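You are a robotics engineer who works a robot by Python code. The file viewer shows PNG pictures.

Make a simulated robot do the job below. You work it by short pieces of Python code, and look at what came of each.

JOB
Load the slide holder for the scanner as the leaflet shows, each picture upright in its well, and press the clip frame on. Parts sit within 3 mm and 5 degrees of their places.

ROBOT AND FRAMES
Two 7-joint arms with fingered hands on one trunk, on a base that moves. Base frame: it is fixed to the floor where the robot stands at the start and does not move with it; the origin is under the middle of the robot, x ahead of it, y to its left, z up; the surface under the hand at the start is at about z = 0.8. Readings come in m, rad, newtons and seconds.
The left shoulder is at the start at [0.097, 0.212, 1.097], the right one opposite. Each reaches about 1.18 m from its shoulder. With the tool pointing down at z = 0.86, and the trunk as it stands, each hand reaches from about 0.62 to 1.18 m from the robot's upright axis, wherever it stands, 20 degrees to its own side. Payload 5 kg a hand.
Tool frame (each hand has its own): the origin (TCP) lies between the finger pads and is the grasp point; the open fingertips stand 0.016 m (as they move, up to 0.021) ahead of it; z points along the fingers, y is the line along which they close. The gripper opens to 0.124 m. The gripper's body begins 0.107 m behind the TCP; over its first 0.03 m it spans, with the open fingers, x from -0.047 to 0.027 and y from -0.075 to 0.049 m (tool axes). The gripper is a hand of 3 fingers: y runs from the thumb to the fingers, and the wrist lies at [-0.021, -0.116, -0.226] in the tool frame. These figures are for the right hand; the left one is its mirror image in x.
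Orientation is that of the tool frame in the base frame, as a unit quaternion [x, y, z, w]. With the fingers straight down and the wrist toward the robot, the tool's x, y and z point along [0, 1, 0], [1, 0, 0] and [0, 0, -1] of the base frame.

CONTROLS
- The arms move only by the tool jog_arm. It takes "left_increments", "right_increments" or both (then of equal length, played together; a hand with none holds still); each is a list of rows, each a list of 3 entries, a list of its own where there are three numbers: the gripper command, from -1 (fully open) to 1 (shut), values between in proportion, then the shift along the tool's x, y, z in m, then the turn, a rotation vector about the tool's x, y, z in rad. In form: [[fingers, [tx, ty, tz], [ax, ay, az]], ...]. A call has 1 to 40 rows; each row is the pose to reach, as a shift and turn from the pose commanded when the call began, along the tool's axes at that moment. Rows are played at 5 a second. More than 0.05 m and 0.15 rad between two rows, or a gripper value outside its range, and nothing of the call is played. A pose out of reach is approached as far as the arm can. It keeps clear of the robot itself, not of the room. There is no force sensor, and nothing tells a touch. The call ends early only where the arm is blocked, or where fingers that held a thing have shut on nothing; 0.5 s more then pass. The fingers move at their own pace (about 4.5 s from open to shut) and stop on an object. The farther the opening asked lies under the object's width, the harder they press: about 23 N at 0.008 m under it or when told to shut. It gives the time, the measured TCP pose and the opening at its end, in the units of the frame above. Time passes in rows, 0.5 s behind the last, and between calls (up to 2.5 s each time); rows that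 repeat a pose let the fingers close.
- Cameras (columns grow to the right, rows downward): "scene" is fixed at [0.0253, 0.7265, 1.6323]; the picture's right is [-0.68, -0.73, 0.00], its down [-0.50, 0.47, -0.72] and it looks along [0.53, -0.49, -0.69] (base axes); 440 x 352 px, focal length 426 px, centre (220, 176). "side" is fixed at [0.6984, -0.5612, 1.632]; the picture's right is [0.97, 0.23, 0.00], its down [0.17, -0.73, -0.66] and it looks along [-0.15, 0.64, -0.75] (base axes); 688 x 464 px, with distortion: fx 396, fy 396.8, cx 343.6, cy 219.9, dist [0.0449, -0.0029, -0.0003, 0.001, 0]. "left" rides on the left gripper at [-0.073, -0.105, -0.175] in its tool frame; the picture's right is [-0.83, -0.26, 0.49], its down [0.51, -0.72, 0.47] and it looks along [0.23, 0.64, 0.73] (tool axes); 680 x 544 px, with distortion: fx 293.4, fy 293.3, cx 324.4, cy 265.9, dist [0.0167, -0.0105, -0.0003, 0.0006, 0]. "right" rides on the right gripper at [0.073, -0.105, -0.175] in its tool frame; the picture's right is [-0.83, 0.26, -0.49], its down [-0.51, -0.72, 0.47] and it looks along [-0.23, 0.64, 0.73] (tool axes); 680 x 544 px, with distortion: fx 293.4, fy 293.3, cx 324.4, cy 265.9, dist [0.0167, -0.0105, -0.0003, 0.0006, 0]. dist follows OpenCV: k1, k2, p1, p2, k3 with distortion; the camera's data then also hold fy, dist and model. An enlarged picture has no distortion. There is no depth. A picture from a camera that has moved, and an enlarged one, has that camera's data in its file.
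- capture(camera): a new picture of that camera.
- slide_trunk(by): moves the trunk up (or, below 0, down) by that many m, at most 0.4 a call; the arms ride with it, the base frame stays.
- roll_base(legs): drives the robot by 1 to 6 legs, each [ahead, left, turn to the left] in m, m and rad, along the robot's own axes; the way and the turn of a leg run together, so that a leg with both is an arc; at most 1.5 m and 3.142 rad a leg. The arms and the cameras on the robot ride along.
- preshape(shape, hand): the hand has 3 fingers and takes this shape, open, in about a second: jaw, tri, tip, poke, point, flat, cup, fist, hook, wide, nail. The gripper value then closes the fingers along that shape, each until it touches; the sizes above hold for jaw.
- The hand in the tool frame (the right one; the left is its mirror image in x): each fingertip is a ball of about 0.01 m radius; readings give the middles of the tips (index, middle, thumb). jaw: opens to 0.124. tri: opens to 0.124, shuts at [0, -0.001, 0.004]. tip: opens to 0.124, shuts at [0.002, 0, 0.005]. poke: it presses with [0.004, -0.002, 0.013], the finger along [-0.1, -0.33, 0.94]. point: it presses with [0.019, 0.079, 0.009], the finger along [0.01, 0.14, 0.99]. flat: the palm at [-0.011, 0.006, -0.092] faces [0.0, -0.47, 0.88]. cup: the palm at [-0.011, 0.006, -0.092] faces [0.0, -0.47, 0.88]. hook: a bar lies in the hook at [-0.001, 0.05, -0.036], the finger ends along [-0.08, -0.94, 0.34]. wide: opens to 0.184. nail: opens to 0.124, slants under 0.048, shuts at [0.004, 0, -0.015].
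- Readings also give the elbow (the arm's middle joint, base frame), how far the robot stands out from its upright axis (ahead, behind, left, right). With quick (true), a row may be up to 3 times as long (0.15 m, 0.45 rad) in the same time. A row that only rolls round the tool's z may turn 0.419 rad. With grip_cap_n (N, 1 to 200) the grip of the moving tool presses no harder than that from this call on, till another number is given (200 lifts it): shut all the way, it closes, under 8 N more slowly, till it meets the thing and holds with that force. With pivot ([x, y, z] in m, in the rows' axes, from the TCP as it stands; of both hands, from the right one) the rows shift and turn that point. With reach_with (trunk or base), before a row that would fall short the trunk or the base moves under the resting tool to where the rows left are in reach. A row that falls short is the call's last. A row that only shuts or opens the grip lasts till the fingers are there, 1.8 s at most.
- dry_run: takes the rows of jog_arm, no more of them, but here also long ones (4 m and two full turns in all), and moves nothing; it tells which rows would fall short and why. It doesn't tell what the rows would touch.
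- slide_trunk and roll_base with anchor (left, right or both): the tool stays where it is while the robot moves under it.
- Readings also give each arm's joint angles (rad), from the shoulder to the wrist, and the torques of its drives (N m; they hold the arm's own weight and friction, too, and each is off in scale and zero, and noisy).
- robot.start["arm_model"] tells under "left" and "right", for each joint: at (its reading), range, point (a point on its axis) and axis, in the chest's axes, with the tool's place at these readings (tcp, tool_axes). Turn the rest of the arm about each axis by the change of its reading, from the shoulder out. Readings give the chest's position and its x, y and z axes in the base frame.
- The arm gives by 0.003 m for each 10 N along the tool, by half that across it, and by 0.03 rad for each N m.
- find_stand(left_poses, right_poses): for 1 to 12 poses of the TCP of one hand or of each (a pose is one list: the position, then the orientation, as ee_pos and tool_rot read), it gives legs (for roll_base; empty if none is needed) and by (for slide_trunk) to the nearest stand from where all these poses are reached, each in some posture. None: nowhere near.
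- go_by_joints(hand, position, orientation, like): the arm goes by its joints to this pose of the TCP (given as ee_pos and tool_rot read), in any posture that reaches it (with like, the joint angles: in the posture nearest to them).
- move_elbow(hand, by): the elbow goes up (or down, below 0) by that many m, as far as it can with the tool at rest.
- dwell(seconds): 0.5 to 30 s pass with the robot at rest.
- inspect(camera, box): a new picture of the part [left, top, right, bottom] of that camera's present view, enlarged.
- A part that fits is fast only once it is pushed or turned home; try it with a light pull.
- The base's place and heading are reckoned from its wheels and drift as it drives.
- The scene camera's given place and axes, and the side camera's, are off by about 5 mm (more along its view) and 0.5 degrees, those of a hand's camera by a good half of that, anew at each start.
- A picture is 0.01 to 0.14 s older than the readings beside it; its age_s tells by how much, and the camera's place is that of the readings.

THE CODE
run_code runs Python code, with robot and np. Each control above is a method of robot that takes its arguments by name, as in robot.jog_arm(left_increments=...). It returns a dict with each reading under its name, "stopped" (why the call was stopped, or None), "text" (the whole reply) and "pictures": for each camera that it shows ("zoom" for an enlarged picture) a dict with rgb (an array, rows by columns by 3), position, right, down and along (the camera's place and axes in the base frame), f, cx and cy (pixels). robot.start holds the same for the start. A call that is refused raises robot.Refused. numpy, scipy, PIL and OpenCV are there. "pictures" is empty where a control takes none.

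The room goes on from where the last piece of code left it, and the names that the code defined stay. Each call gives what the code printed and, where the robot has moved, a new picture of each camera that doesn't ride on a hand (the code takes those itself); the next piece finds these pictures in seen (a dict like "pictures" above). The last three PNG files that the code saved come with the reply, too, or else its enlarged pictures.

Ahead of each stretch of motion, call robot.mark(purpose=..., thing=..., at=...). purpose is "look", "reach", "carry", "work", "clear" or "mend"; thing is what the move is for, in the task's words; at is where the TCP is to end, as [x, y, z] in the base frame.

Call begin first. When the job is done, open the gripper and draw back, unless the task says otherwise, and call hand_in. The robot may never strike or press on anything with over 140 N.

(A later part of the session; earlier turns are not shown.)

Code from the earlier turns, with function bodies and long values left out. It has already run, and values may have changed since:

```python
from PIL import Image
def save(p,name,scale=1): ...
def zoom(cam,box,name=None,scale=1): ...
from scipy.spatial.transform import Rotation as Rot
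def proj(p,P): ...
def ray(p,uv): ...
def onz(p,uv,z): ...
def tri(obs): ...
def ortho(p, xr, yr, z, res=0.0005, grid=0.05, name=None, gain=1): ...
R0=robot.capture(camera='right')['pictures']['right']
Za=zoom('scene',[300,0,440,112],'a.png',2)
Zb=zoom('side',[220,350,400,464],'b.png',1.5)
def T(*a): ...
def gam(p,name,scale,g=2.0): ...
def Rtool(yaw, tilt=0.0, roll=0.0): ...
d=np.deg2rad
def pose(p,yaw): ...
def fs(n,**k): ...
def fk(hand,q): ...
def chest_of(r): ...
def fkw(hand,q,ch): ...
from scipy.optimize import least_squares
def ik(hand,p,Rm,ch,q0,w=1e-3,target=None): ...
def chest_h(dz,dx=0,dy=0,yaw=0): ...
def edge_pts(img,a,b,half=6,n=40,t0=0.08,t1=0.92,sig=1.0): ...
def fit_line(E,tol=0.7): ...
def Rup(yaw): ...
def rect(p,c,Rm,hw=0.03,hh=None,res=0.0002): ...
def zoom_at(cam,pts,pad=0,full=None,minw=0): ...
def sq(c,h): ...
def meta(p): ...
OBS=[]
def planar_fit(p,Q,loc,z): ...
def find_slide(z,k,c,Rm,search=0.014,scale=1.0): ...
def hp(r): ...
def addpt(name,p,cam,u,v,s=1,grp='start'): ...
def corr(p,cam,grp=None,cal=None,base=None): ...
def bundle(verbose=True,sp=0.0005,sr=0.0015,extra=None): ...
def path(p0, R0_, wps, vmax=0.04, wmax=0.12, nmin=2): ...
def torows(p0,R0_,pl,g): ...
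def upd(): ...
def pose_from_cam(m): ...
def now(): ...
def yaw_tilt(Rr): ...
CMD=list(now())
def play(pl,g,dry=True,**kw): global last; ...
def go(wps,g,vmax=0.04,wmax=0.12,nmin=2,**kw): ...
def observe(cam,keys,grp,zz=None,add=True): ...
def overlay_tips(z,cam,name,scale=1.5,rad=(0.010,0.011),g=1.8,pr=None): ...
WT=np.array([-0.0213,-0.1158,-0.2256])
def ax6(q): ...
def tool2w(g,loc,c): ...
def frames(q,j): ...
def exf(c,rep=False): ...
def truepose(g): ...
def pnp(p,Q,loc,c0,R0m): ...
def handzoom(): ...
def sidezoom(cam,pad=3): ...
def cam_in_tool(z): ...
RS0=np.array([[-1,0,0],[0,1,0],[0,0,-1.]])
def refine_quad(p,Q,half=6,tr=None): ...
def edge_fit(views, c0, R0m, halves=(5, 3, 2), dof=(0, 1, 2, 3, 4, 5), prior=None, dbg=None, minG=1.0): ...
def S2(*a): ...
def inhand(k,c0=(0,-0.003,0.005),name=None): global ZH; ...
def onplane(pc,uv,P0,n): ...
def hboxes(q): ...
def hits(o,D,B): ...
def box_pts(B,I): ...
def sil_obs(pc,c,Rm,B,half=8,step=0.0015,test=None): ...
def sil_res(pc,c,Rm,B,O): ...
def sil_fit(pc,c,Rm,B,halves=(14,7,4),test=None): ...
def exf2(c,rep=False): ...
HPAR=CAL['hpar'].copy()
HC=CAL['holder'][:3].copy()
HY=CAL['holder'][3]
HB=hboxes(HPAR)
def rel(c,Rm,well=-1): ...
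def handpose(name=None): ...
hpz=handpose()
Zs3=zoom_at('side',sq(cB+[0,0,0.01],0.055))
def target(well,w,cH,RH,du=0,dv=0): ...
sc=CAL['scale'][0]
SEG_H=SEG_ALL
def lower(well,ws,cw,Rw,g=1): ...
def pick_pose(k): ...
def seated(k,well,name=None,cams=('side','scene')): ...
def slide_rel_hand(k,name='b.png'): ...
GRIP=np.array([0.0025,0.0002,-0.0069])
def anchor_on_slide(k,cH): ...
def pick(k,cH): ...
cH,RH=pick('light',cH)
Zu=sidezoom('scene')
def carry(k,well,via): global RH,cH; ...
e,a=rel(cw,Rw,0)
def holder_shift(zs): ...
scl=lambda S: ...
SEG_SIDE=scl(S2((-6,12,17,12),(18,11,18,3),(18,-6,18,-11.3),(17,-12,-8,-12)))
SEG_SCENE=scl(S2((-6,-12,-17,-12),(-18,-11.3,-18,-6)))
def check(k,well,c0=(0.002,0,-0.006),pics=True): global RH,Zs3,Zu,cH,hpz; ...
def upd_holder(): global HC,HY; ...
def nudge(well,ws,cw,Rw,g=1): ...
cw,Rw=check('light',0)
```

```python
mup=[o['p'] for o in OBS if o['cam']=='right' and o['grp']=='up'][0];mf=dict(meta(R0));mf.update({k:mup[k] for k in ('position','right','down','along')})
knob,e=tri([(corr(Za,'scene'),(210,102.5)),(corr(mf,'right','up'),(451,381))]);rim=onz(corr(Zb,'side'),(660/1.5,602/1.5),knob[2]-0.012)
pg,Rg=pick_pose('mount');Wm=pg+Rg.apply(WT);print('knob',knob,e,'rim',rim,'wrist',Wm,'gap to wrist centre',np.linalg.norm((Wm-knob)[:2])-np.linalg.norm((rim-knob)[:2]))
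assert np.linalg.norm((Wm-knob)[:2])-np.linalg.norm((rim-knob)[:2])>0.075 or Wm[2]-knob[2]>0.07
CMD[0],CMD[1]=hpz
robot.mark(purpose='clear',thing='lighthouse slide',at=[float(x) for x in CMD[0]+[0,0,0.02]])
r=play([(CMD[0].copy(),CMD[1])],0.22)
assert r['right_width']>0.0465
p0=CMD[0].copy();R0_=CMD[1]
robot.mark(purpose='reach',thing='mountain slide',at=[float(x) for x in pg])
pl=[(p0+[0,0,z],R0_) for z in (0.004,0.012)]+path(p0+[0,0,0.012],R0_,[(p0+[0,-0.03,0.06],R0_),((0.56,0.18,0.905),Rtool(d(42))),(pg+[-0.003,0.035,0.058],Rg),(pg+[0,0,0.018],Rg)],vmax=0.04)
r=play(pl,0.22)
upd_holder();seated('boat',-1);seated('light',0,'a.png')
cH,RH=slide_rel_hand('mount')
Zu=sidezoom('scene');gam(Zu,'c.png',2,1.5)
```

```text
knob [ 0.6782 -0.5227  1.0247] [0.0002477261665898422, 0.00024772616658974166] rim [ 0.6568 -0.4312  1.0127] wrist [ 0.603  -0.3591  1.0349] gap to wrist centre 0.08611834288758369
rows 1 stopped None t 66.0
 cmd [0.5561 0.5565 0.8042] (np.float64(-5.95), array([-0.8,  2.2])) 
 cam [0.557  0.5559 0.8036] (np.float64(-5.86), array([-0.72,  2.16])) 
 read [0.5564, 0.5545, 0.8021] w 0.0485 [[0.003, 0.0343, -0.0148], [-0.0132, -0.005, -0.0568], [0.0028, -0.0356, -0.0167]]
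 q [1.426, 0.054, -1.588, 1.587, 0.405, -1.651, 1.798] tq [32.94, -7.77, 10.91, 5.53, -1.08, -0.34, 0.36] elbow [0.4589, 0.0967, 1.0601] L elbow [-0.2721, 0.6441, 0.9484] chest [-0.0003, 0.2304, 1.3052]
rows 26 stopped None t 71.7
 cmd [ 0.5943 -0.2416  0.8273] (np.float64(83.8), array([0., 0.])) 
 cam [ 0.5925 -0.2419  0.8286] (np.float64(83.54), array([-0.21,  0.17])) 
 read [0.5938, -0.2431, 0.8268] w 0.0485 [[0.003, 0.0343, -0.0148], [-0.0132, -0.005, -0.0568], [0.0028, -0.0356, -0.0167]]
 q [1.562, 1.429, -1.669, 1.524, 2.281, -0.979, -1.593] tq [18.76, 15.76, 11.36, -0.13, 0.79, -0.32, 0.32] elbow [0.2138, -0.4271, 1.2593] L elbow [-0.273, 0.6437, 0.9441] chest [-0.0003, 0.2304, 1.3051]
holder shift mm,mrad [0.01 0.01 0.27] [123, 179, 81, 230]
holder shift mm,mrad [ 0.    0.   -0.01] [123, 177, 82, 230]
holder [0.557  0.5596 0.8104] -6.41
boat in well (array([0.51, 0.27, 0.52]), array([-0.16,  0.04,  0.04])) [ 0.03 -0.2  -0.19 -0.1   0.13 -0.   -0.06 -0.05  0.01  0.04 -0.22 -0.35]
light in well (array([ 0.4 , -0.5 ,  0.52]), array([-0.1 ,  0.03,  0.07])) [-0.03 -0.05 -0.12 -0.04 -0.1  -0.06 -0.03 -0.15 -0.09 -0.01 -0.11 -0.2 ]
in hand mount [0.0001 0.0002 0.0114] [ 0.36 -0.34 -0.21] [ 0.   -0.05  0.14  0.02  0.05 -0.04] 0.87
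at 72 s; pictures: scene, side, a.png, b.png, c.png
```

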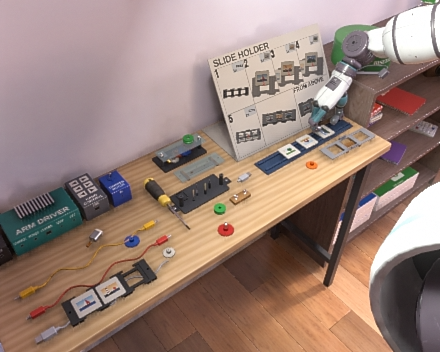

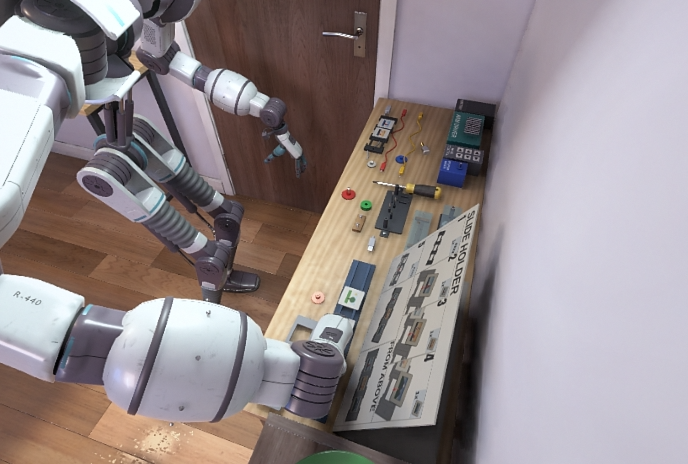

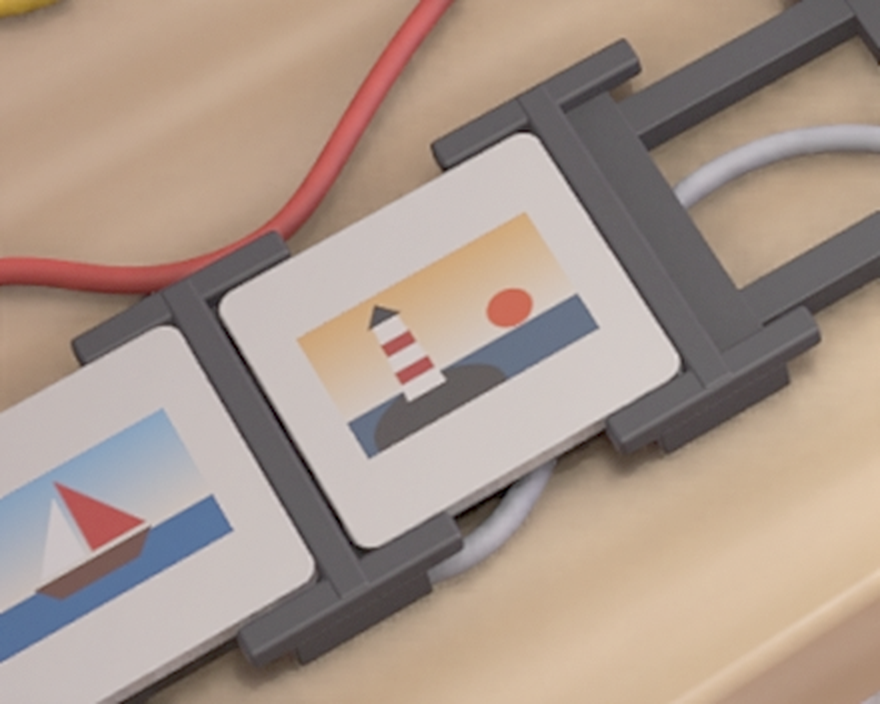

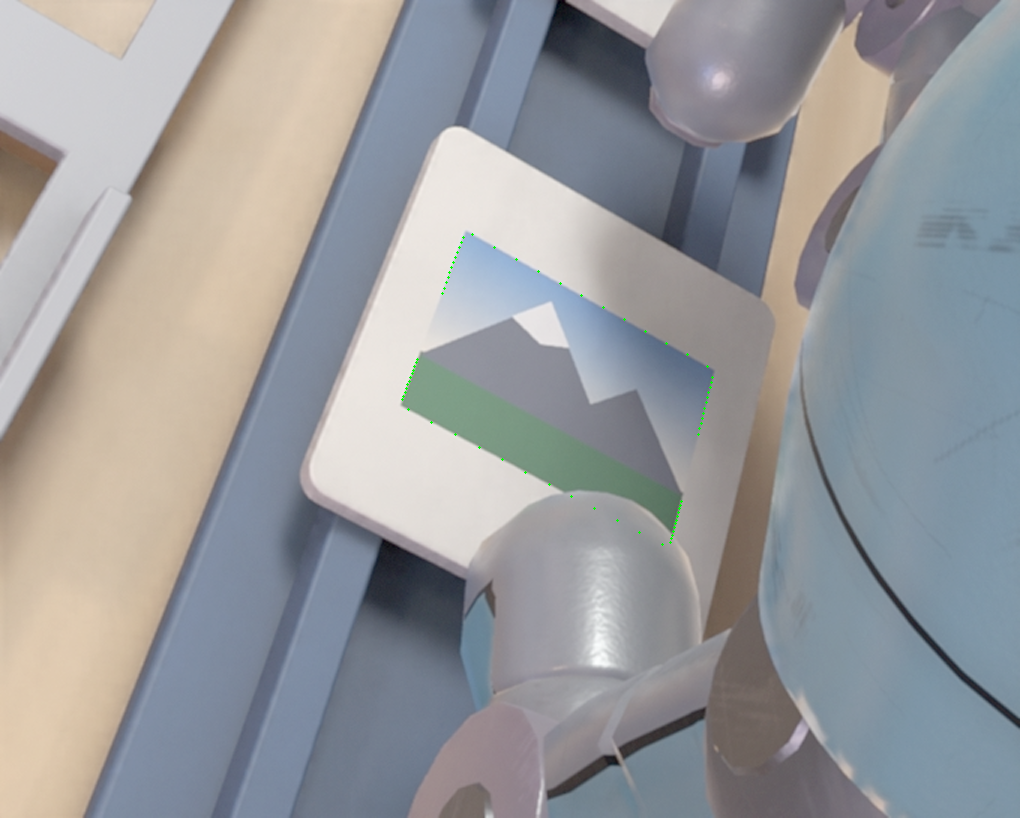

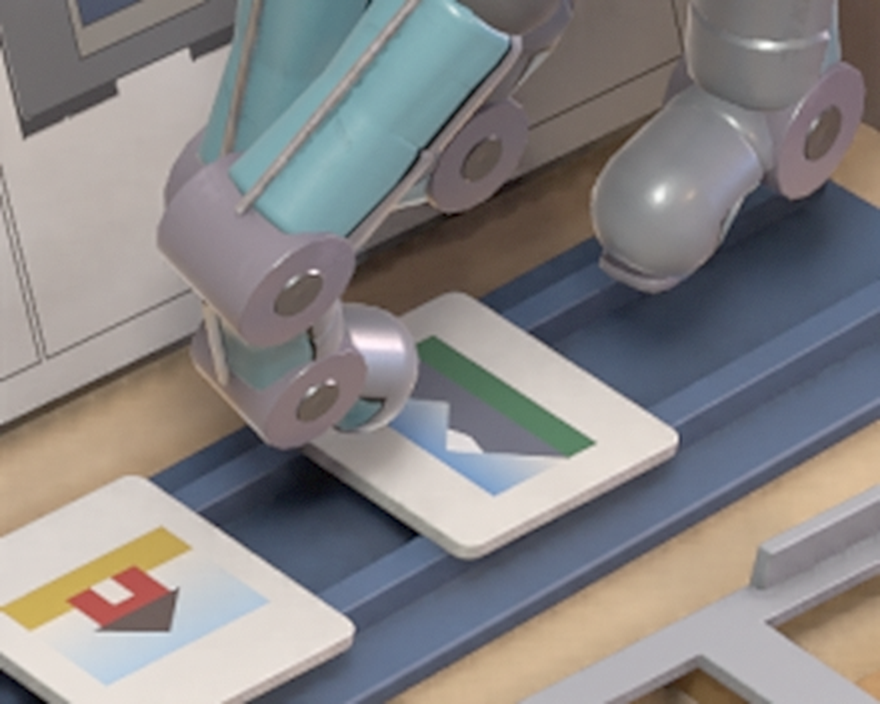

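```python
f=observe('right',['house'],'m1')
FC0=np.array([0.509,-0.2575,0.813])
ZF1=zoom_at('right',FC0+np.array([[-0.11,0.04,0],[-0.11,-0.04,0],[0.11,0.04,0],[0.11,-0.04,0]])@Rup(d(-7)).T,full=corr(f,'right'));gam(ZF1,'a.png',1.5,1.0)
cH,RH=pick('mount',cH)
Zu=sidezoom('scene');gam(Zu,'c.png',2,1.5)
```

```text
right house [ 0.5967 -0.1624  0.8162] 171.14 0.9928 1.96 [40, 32, 13, 30] 0.64 False
rows 5 stopped None t 73.1
 cmd [ 0.5943 -0.2416  0.8091] (np.float64(83.8), array([0., 0.])) 
 cam [ 0.5957 -0.242   0.8094] (np.float64(83.96), array([ 0.11, -0.22])) 
 read [0.5951, -0.2444, 0.8082] w 0.0485 [[0.003, 0.0343, -0.0148], [-0.0132, -0.005, -0.0568], [0.0028, -0.0356, -0.0167]]
 q [1.534, 1.408, -1.669, 1.499, 2.288, -0.958, -1.627] tq [18.66, 15.87, 11.33, -0.97, 0.87, -0.4, 0.36] elbow [0.2241, -0.4177, 1.2512] L elbow [-0.273, 0.6437, 0.9441] chest [-0.0003, 0.2303, 1.305]
in hand mount [ 0.0025  0.001  -0.0073] [-0.06  0.12  0.29] [ 0.   -0.04  0.07 -0.01  0.07 -0.07] 0.92
err [ 0.      0.0008 -0.0004]
rows 3 stopped None t 74.3
 cmd [ 0.5943 -0.2416  0.8093] (np.float64(83.8), array([0., 0.])) 
 cam [ 0.596  -0.2428  0.8107] (np.float64(83.47), array([-0.13,  0.19])) 
 read [0.5949, -0.2428, 0.8086] w 0.0423 [[0.0027, 0.0306, -0.0136], [-0.0126, -0.0044, -0.0615], [0.0032, -0.0322, -0.0165]]
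 q [1.534, 1.407, -1.667, 1.496, 2.295, -0.962, -1.62] tq [18.76, 15.31, 11.38, -0.36, 0.78, -0.54, 0.34] elbow [0.2212, -0.4257, 1.2487] L elbow [-0.273, 0.6437, 0.9441] chest [-0.0002, 0.2303, 1.305]
in hand mount [ 0.0032 -0.0001 -0.0065] [ 0.23 -0.4   0.03] [ 0.   -0.06  0.07  0.01  0.09 -0.07] 0.93
at 74 s; pictures: scene, side, a.png, b.png, c.png
```

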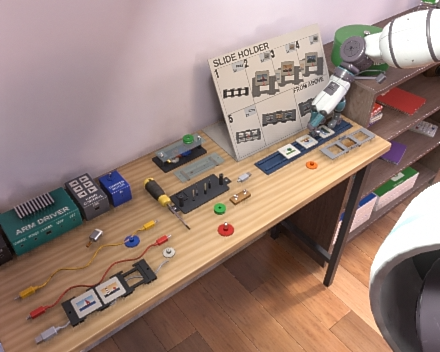

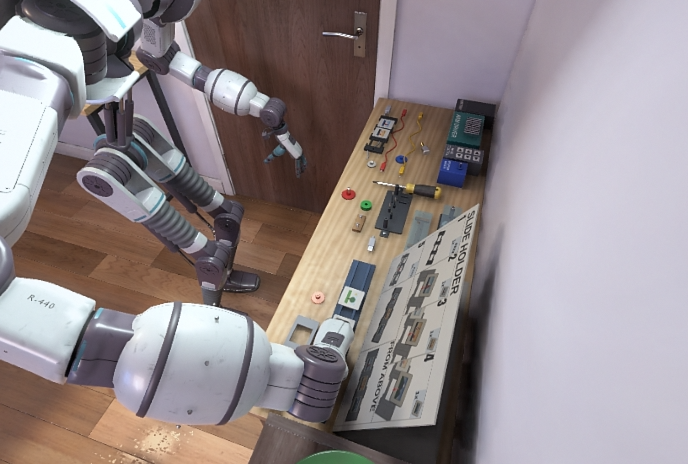

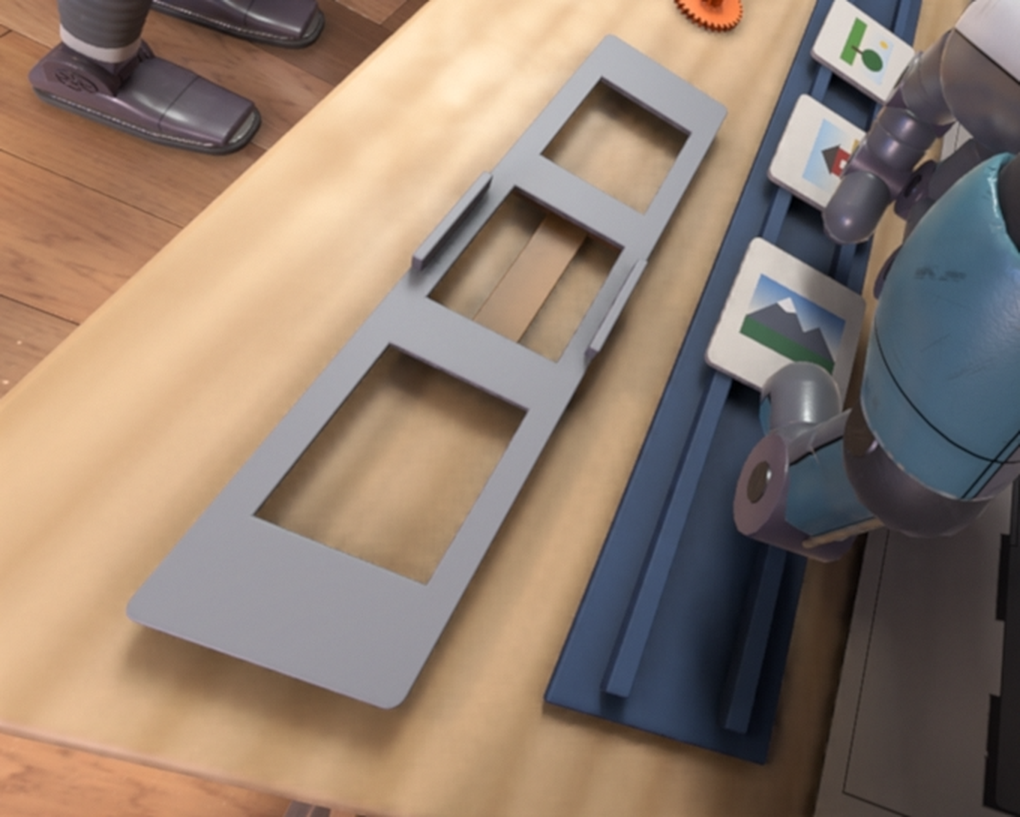

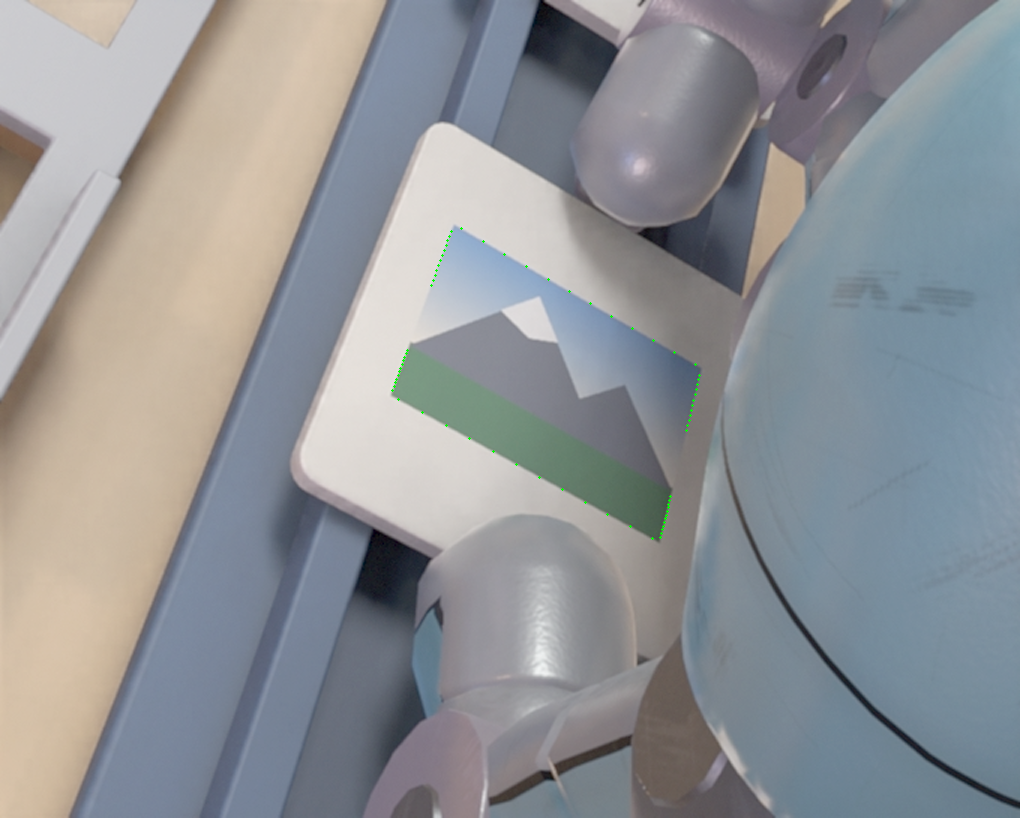

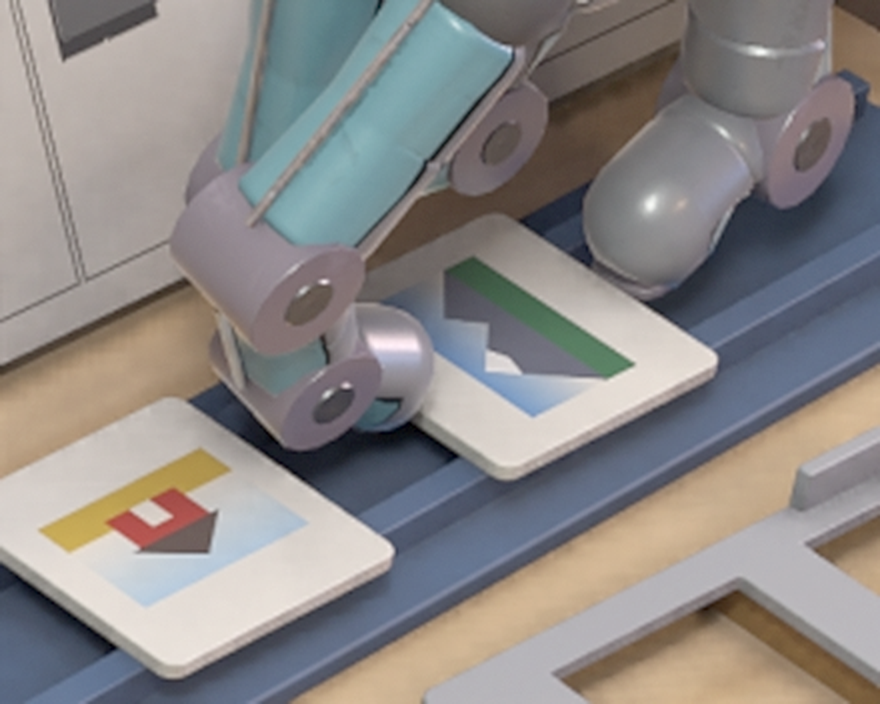

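```python
pt,Rt=target(1,0.012,cH,Rot.from_rotvec([d(0.3),d(-1.8),0]).as_matrix()@RS0)
robot.mark(purpose='carry',thing='mountain slide',at=[float(x) for x in pt-[0,0,0.0115]])
p0,R0_=CMD[0].copy(),CMD[1]
play([(p0+[0,0,z],R0_) for z in (0.003,0.008,0.014)],1)
c,Rm=inhand('mount',c0=GRIP);assert np.abs(c-cH).max()<0.001
pl=path(CMD[0],CMD[1],[(p0+[-0.004,0.025,0.05],R0_),((0.562,0.15,0.88),Rtool(d(38))),(pt+[0,-0.03,0.04],Rt),(pt+[0,0,0.014],Rt)],vmax=0.035)+[(pt+[0,0,z],Rt) for z in (0.007,0.0025,0)]
play(pl,1)
cw,Rw=check('mount',1)
```

```text
rows 3 stopped None t 75.3
 cmd [ 0.5943 -0.2416  0.8233] (np.float64(83.8), array([0., 0.])) 
 cam [ 0.5954 -0.2399  0.8239] (np.float64(83.56), array([-0.02,  0.08])) 
 read [0.5952, -0.2401, 0.8216] w 0.0423 [[0.0027, 0.0306, -0.0136], [-0.0128, -0.0058, -0.063], [0.0032, -0.0322, -0.0165]]
 q [1.546, 1.421, -1.653, 1.515, 2.279, -0.977, -1.593] tq [19.39, 15.36, 11.61, -0.65, 0.84, -0.49, 0.29] elbow [0.2176, -0.4263, 1.2554] L elbow [-0.2752, 0.6424, 0.9485] chest [-0.0002, 0.2304, 1.305]
in hand mount [ 0.0032 -0.0001 -0.0064] [ 0.23 -1.21  0.02] [ 0.01 -0.06  0.09  0.    0.09 -0.08] 0.92
rows 28 stopped None t 81.3
 cmd [0.5505 0.501  0.8158] (np.float64(-6.42), array([-0.3,  1.8])) 
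 cam [0.5537 0.5039 0.8153] (np.float64(-6.37), array([-0.27,  1.55])) 
 read [0.5542, 0.5018, 0.8137] w 0.0423 [[0.0027, 0.0306, -0.0136], [-0.0128, -0.0058, -0.063], [0.0032, -0.0322, -0.0165]]
 q [1.429, 0.161, -1.58, 1.717, 0.419, -1.691, 1.801] tq [31.75, -6.26, 11.07, 5.49, -1.11, -0.39, 0.35] elbow [0.4663, 0.0442, 1.0617] L elbow [-0.2752, 0.6424, 0.9485] chest [-0.0003, 0.2304, 1.3055]
in hand mount [ 0.0032 -0.0001 -0.0062] [ 0.19 -3.03 -0.03] [-0.01 -0.06  0.07  0.    0.08 -0.07] 0.96
handpose [0.5532 0.503  0.8146] (np.float64(-6.39), array([-0.2 ,  1.53])) corr [-0.5  -0.93 -0.68 -0.25  1.29 -0.31] [107, 39] med 0.034
hand cam: slide rel (array([-2.4 ,  2.45, 10.52]), array([ 0.01, -1.5 ,  0.05]))
3 cams: slide rel (array([-2.4 ,  2.44, 10.53]), array([ 0.02, -1.45,  0.06])) [-0.02 -0.07  0.07  0.04  0.04 -0.1   0.07 -1.03 -1.03 -0.15 -0.34 -0.12]
at 81 s; pictures: scene, side, b.png, a.png, c.png
```

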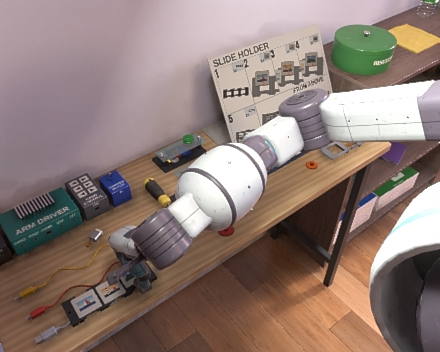

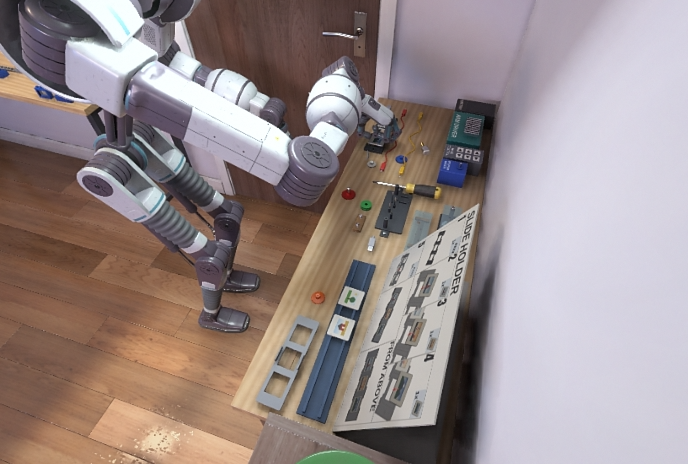

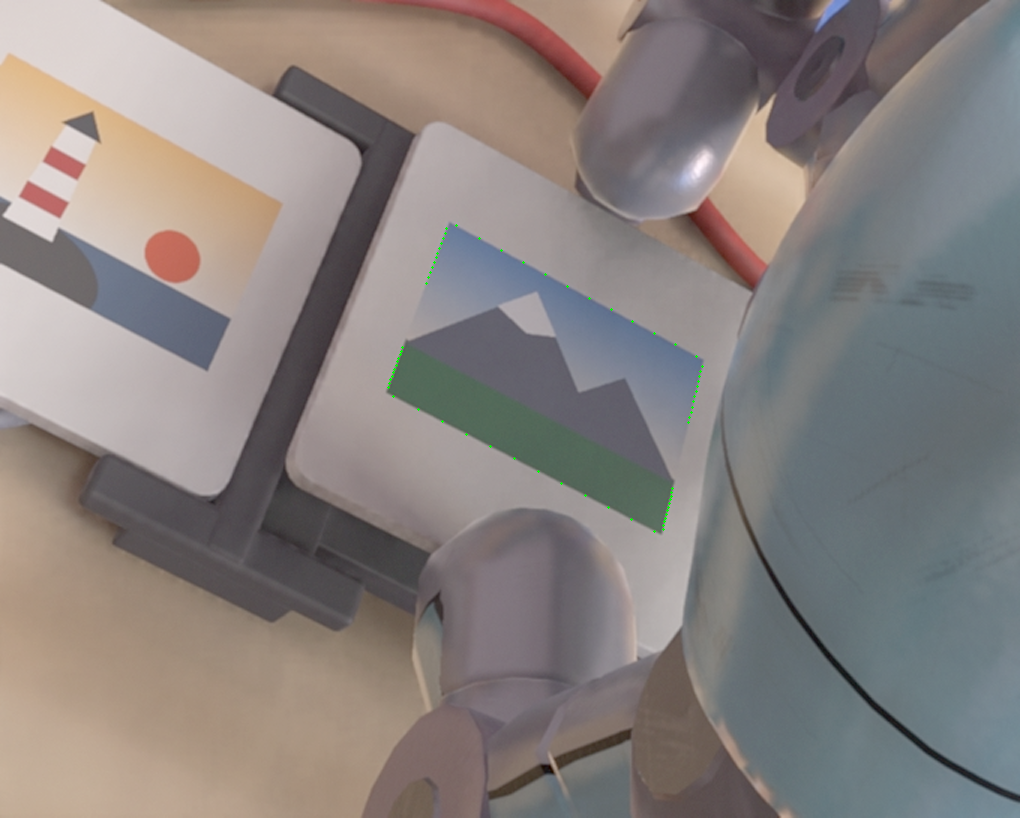

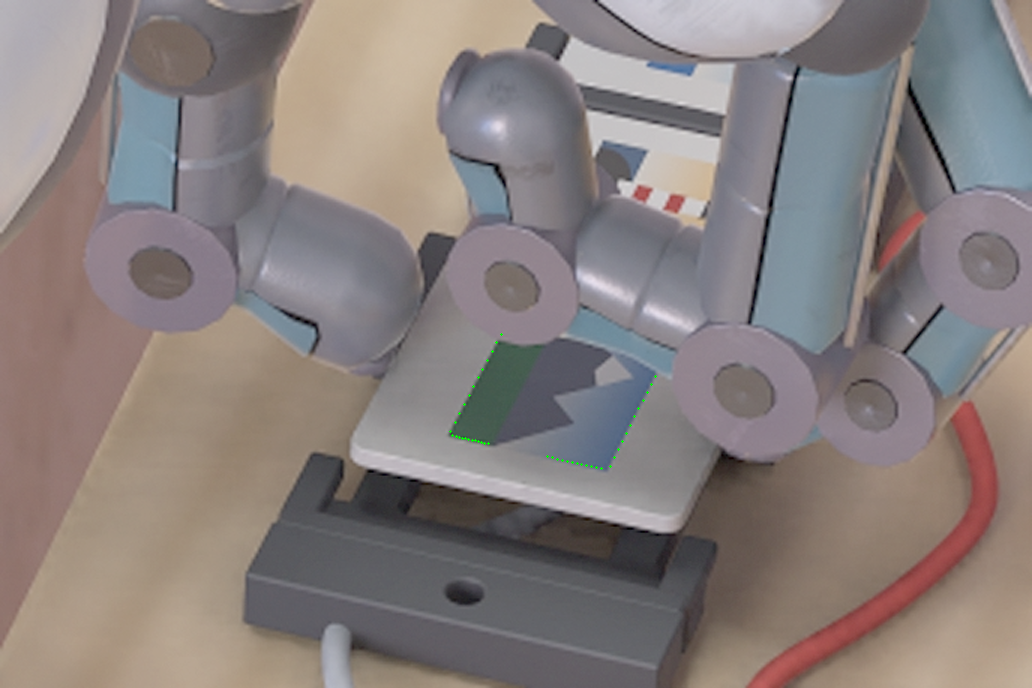

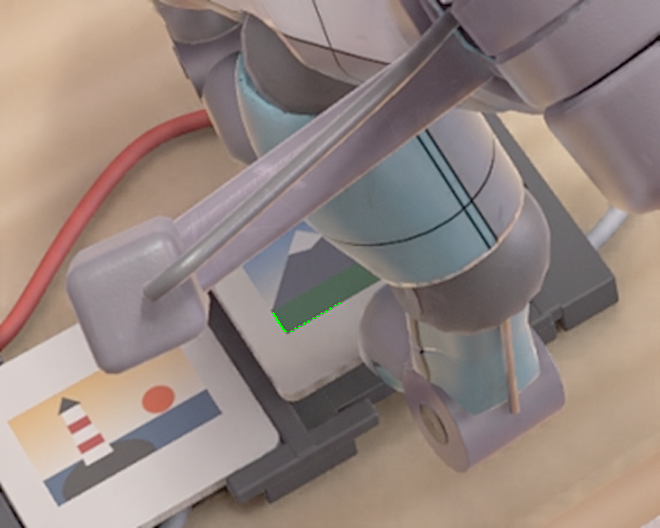

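```python
r=nudge(1,(0.009,0.0072,0.006),cw,Rw)
cw,Rw=check('mount',1)
```

```text
rows 3 stopped None t 82.1
 cmd [0.5505 0.5009 0.8101] (np.float64(-6.39), array([-0.2 ,  1.53])) 
 cam [0.5504 0.5    0.8106] (np.float64(-6.44), array([-0.15,  1.52])) 
 read [0.549, 0.4994, 0.8078] w 0.0423 [[0.0027, 0.0306, -0.0136], [-0.0128, -0.0058, -0.063], [0.0032, -0.0322, -0.0165]]
 q [1.421, 0.164, -1.583, 1.724, 0.41, -1.693, 1.806] tq [31.99, -5.38, 10.9, 6.03, -1.04, -0.27, 0.37] elbow [0.464, 0.0425, 1.0573] L elbow [-0.2752, 0.6424, 0.9485] chest [-0.0003, 0.2305, 1.3055]
in hand mount [ 0.0032 -0.0001 -0.0062] [ 0.19 -3.05 -0.03] [ 0.   -0.06  0.08  0.    0.09 -0.07] 0.96
handpose [0.5492 0.5006 0.8102] (np.float64(-6.4), array([-0.13,  1.52])) corr [-1.27  0.66 -0.44 -0.04  0.25  0.58] [108, 56] med 0.032
hand cam: slide rel (array([ 0.41, -1.3 ,  6.09]), array([-0.06, -1.53,  0.04]))
3 cams: slide rel (array([ 0.38, -1.34,  6.15]), array([-0.1 , -1.56,  0.02])) [ 0.02 -0.03  0.11 -0.02  0.18  0.   -0.08  1.36  1.41  0.08  0.43 -0.92]
at 82 s; pictures: scene, side, b.png, a.png, c.png
```

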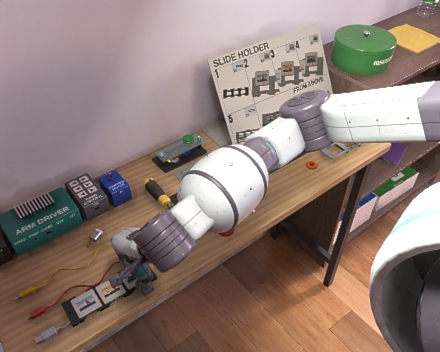

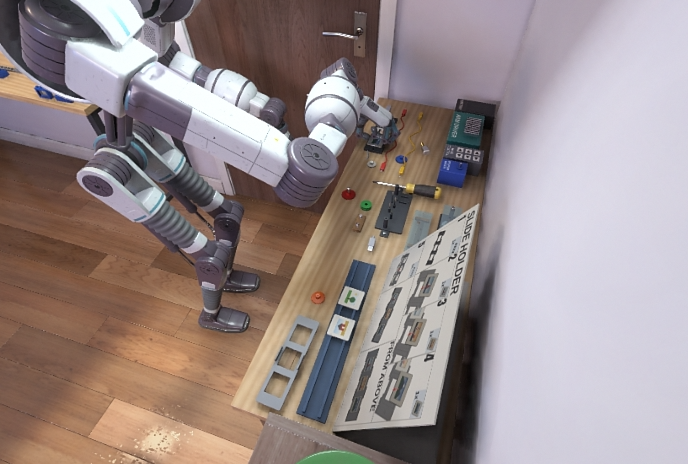

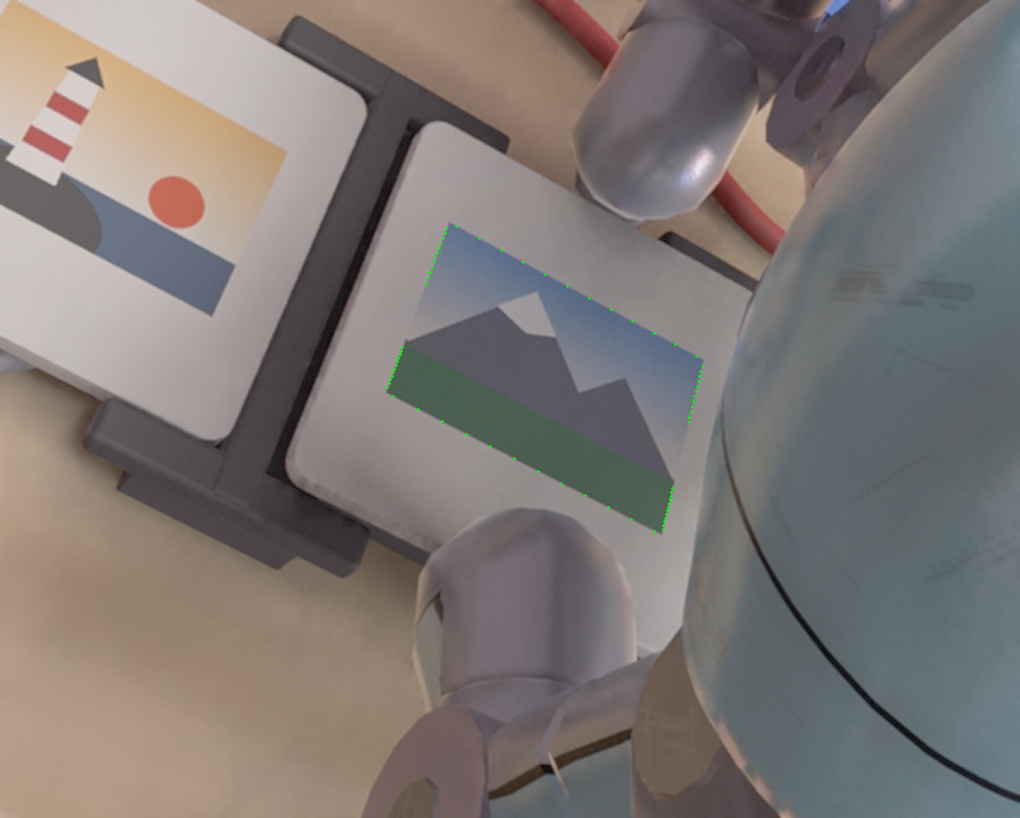

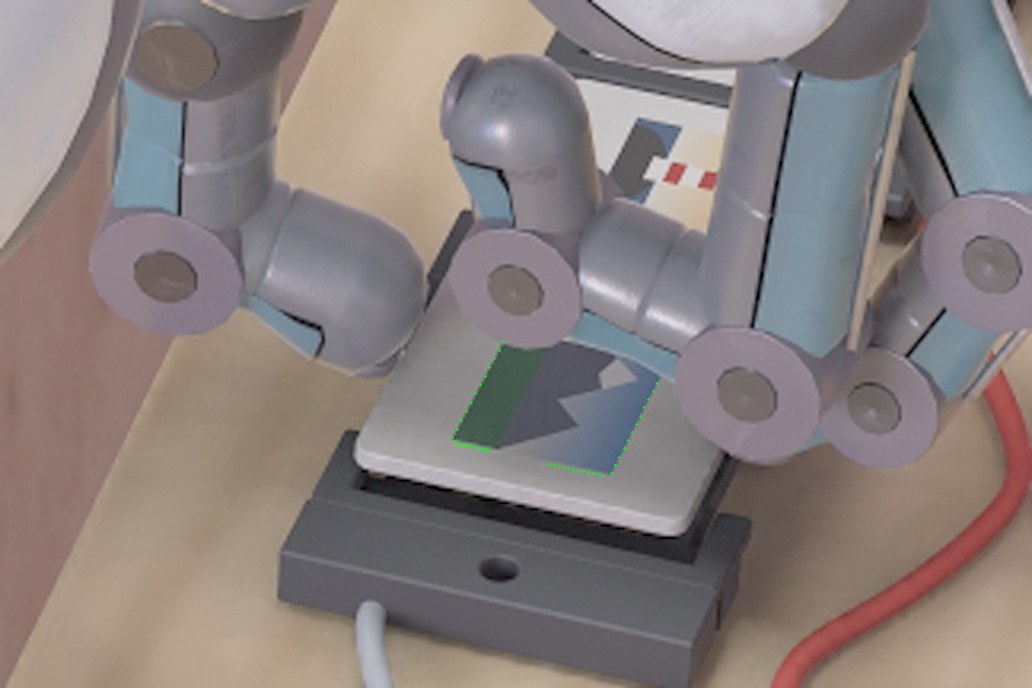

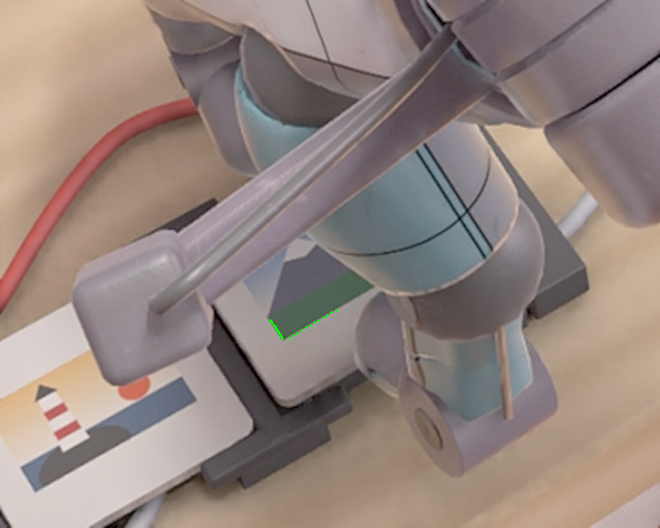

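```python
r=nudge(1,(0.0055,0.0046),cw,Rw)
cw,Rw=check('mount',1)
e,a=rel(cw,Rw,1)
if np.abs(e[:2]).max()<0.7 and abs(a[2])<0.6:
    r=nudge(1,[w for w in (0.0038,0.0028,0.0015,0.0003) if w*1000<e[2]],cw,Rw)
    upd_holder();cw,Rw=check('mount',1)
```

```text
rows 2 stopped None t 82.6
 cmd [0.5505 0.5009 0.8086] (np.float64(-6.4), array([-0.13,  1.52])) 
 cam [0.5508 0.4998 0.8084] (np.float64(-6.48), array([-0.08,  1.48])) 
 read [0.5508, 0.4998, 0.8078] w 0.0423 [[0.0027, 0.0306, -0.0136], [-0.0128, -0.0058, -0.063], [0.0032, -0.0322, -0.0165]]
 q [1.421, 0.164, -1.583, 1.719, 0.41, -1.689, 1.805] tq [32.13, -6.34, 11.12, 5.8, -1.0, -0.24, 0.23] elbow [0.464, 0.0425, 1.0573] L elbow [-0.2752, 0.6424, 0.9485] chest [-0.0004, 0.2304, 1.3055]
in hand mount [ 0.0032 -0.0001 -0.0062] [ 0.19 -3.06 -0.03] [ 0.01 -0.06  0.08  0.01  0.08 -0.08] 0.96
handpose [0.5505 0.5007 0.8093] (np.float64(-6.44), array([-0.09,  1.5 ])) corr [-0.37  0.84  0.86  0.27 -0.32  0.8 ] [109, 55] med 0.033
hand cam: slide rel (array([0.24, 0.  , 5.2 ]), array([-0.1 , -1.56,  0.01]))
3 cams: slide rel (array([ 0.09, -0.29,  5.65]), array([-0.31, -1.32,  0.1 ])) [-0.   -0.01  0.43  0.05 -0.02  0.05  0.22 -1.34 -1.47 -0.04 -0.5  -0.05]
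rows 4 stopped None t 83.6
 cmd [0.5508 0.5007 0.8039] (np.float64(-6.44), array([-0.09,  1.5 ])) 
 cam [0.5511 0.4996 0.8053] (np.float64(-6.47), array([-0.2 ,  1.47])) 
 read [0.5511, 0.4999, 0.8035] w 0.0422 [[0.0027, 0.0306, -0.0136], [-0.0128, -0.0058, -0.063], [0.0032, -0.0322, -0.0165]]
 q [1.415, 0.164, -1.585, 1.716, 0.405, -1.682, 1.805] tq [31.61, -4.21, 10.38, 5.87, -0.89, -0.53, 0.22] elbow [0.4608, 0.0409, 1.0539] L elbow [-0.2752, 0.6424, 0.9485] chest [0.0002, 0.2302, 1.3043]
holder shift mm,mrad [ 0.21 -0.06  1.74] [48, 62, 78, 81]
holder shift mm,mrad [ 0.    0.   -0.03] [48, 61, 81, 80]
holder [0.5572 0.5596 0.8104] -6.32
in hand mount [ 0.0033  0.0001 -0.0065] [ 0.3  -1.65 -0.04] [ 0.01 -0.05  0.08  0.01  0.09 -0.09] 0.98
handpose [0.5503 0.5003 0.8046] (np.float64(-6.4), array([-0.16,  1.53])) corr [-0.82  0.78 -0.63  1.07  0.61  1.1 ] [109, 56] med 0.039
hand cam: slide rel (array([ 0.5 , -0.3 ,  0.84]), array([-0.14, -0.13, -0.05]))
3 cams: slide rel (array([ 0.64, -0.06,  0.47]), array([ 0.01, -0.31, -0.1 ])) [-0.01 -0.04 -0.11 -0.05  0.06 -0.26 -0.14  0.22  0.23  0.05  0.27  0.28]
at 84 s; pictures: scene, side, b.png, a.png, c.png
```

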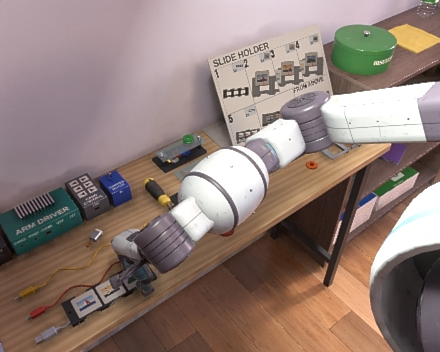

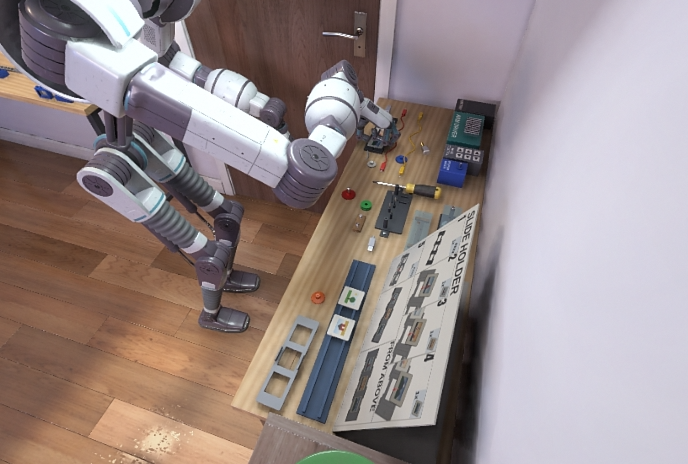

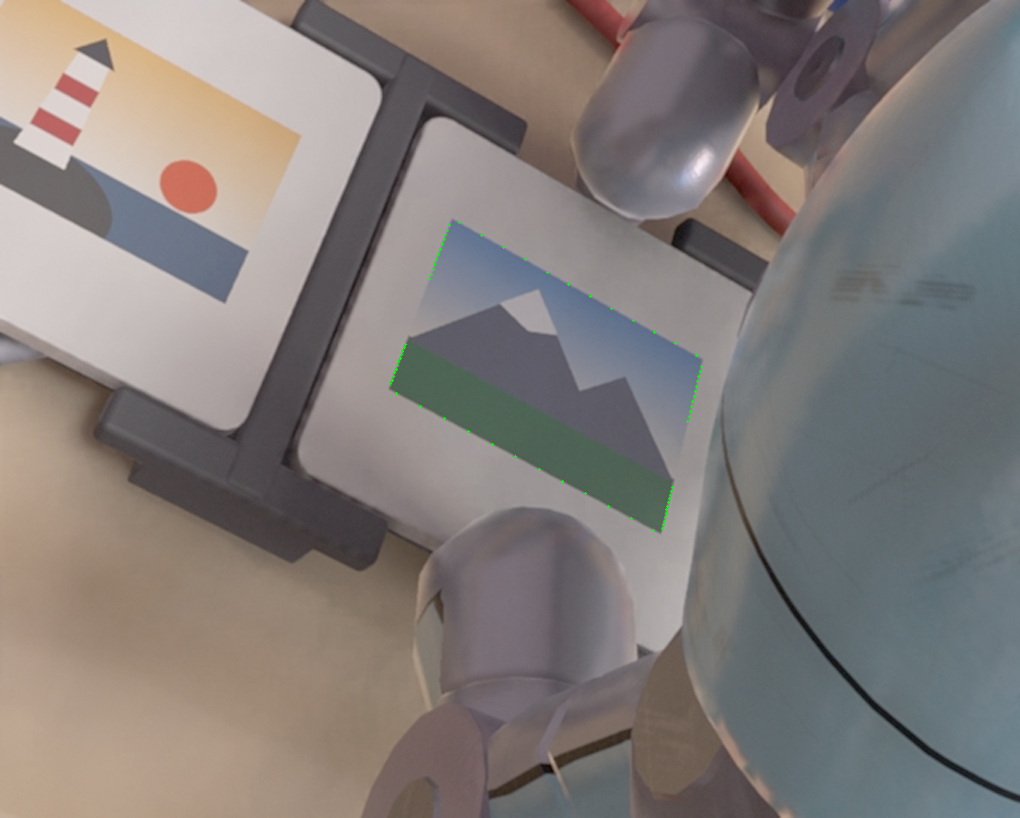

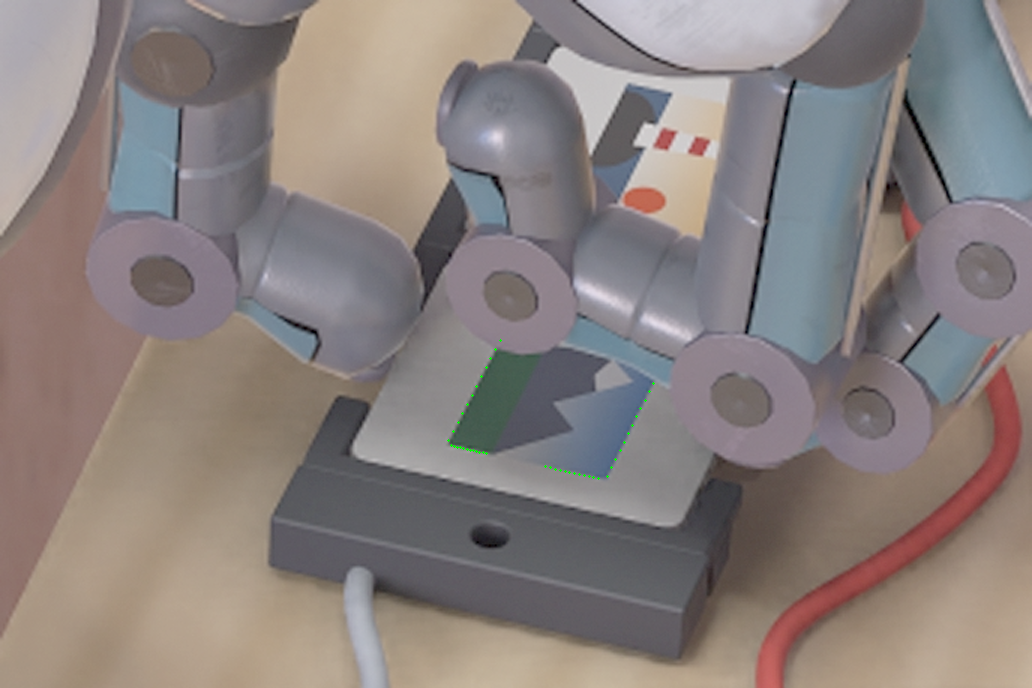

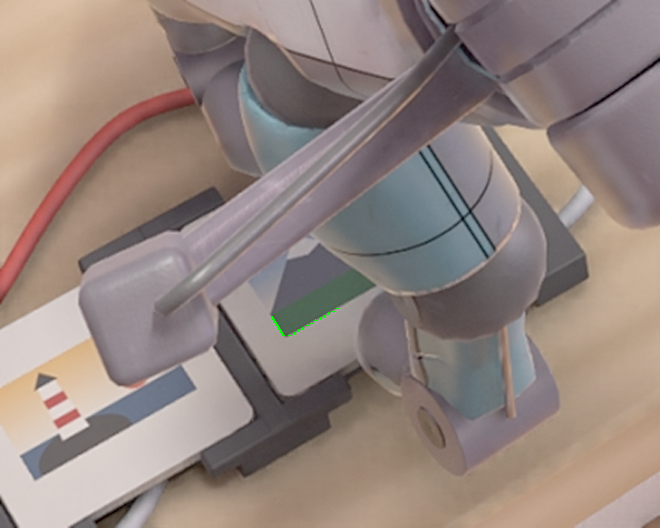

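```python
FY=d(-7.0);FC=np.array([0.5085,-0.2575,0.813])
ZF=[(zoom_at(cam,sq(FC+Rup(FY)@[u,0,0],0.045)),cam) for cam in ('side','scene') for u in (-0.062,0,0.062)]
ims=[]
for cam in ('side','scene'):
    z=zoom_at(cam,FC+np.array([[-0.11,0.04,0],[-0.11,-0.04,0],[0.11,0.04,0],[0.11,-0.04,0]])@Rup(FY).T);ims.append(rect(corr(z,cam),FC,Rup(FY),0.11,0.04,res=0.0002))
ims.append(rect(corr(ZF1,'right'),FC,Rup(FY),0.11,0.04,res=0.0002))
Image.fromarray(np.vstack(ims)).save('a.png');gam(ZF[4][0],'b.png',2.2,1.3)
zoom('scene',[228,112,272,150],'c.png',2)
```

```text
at 84 s; pictures: a.png, b.png, c.png
```

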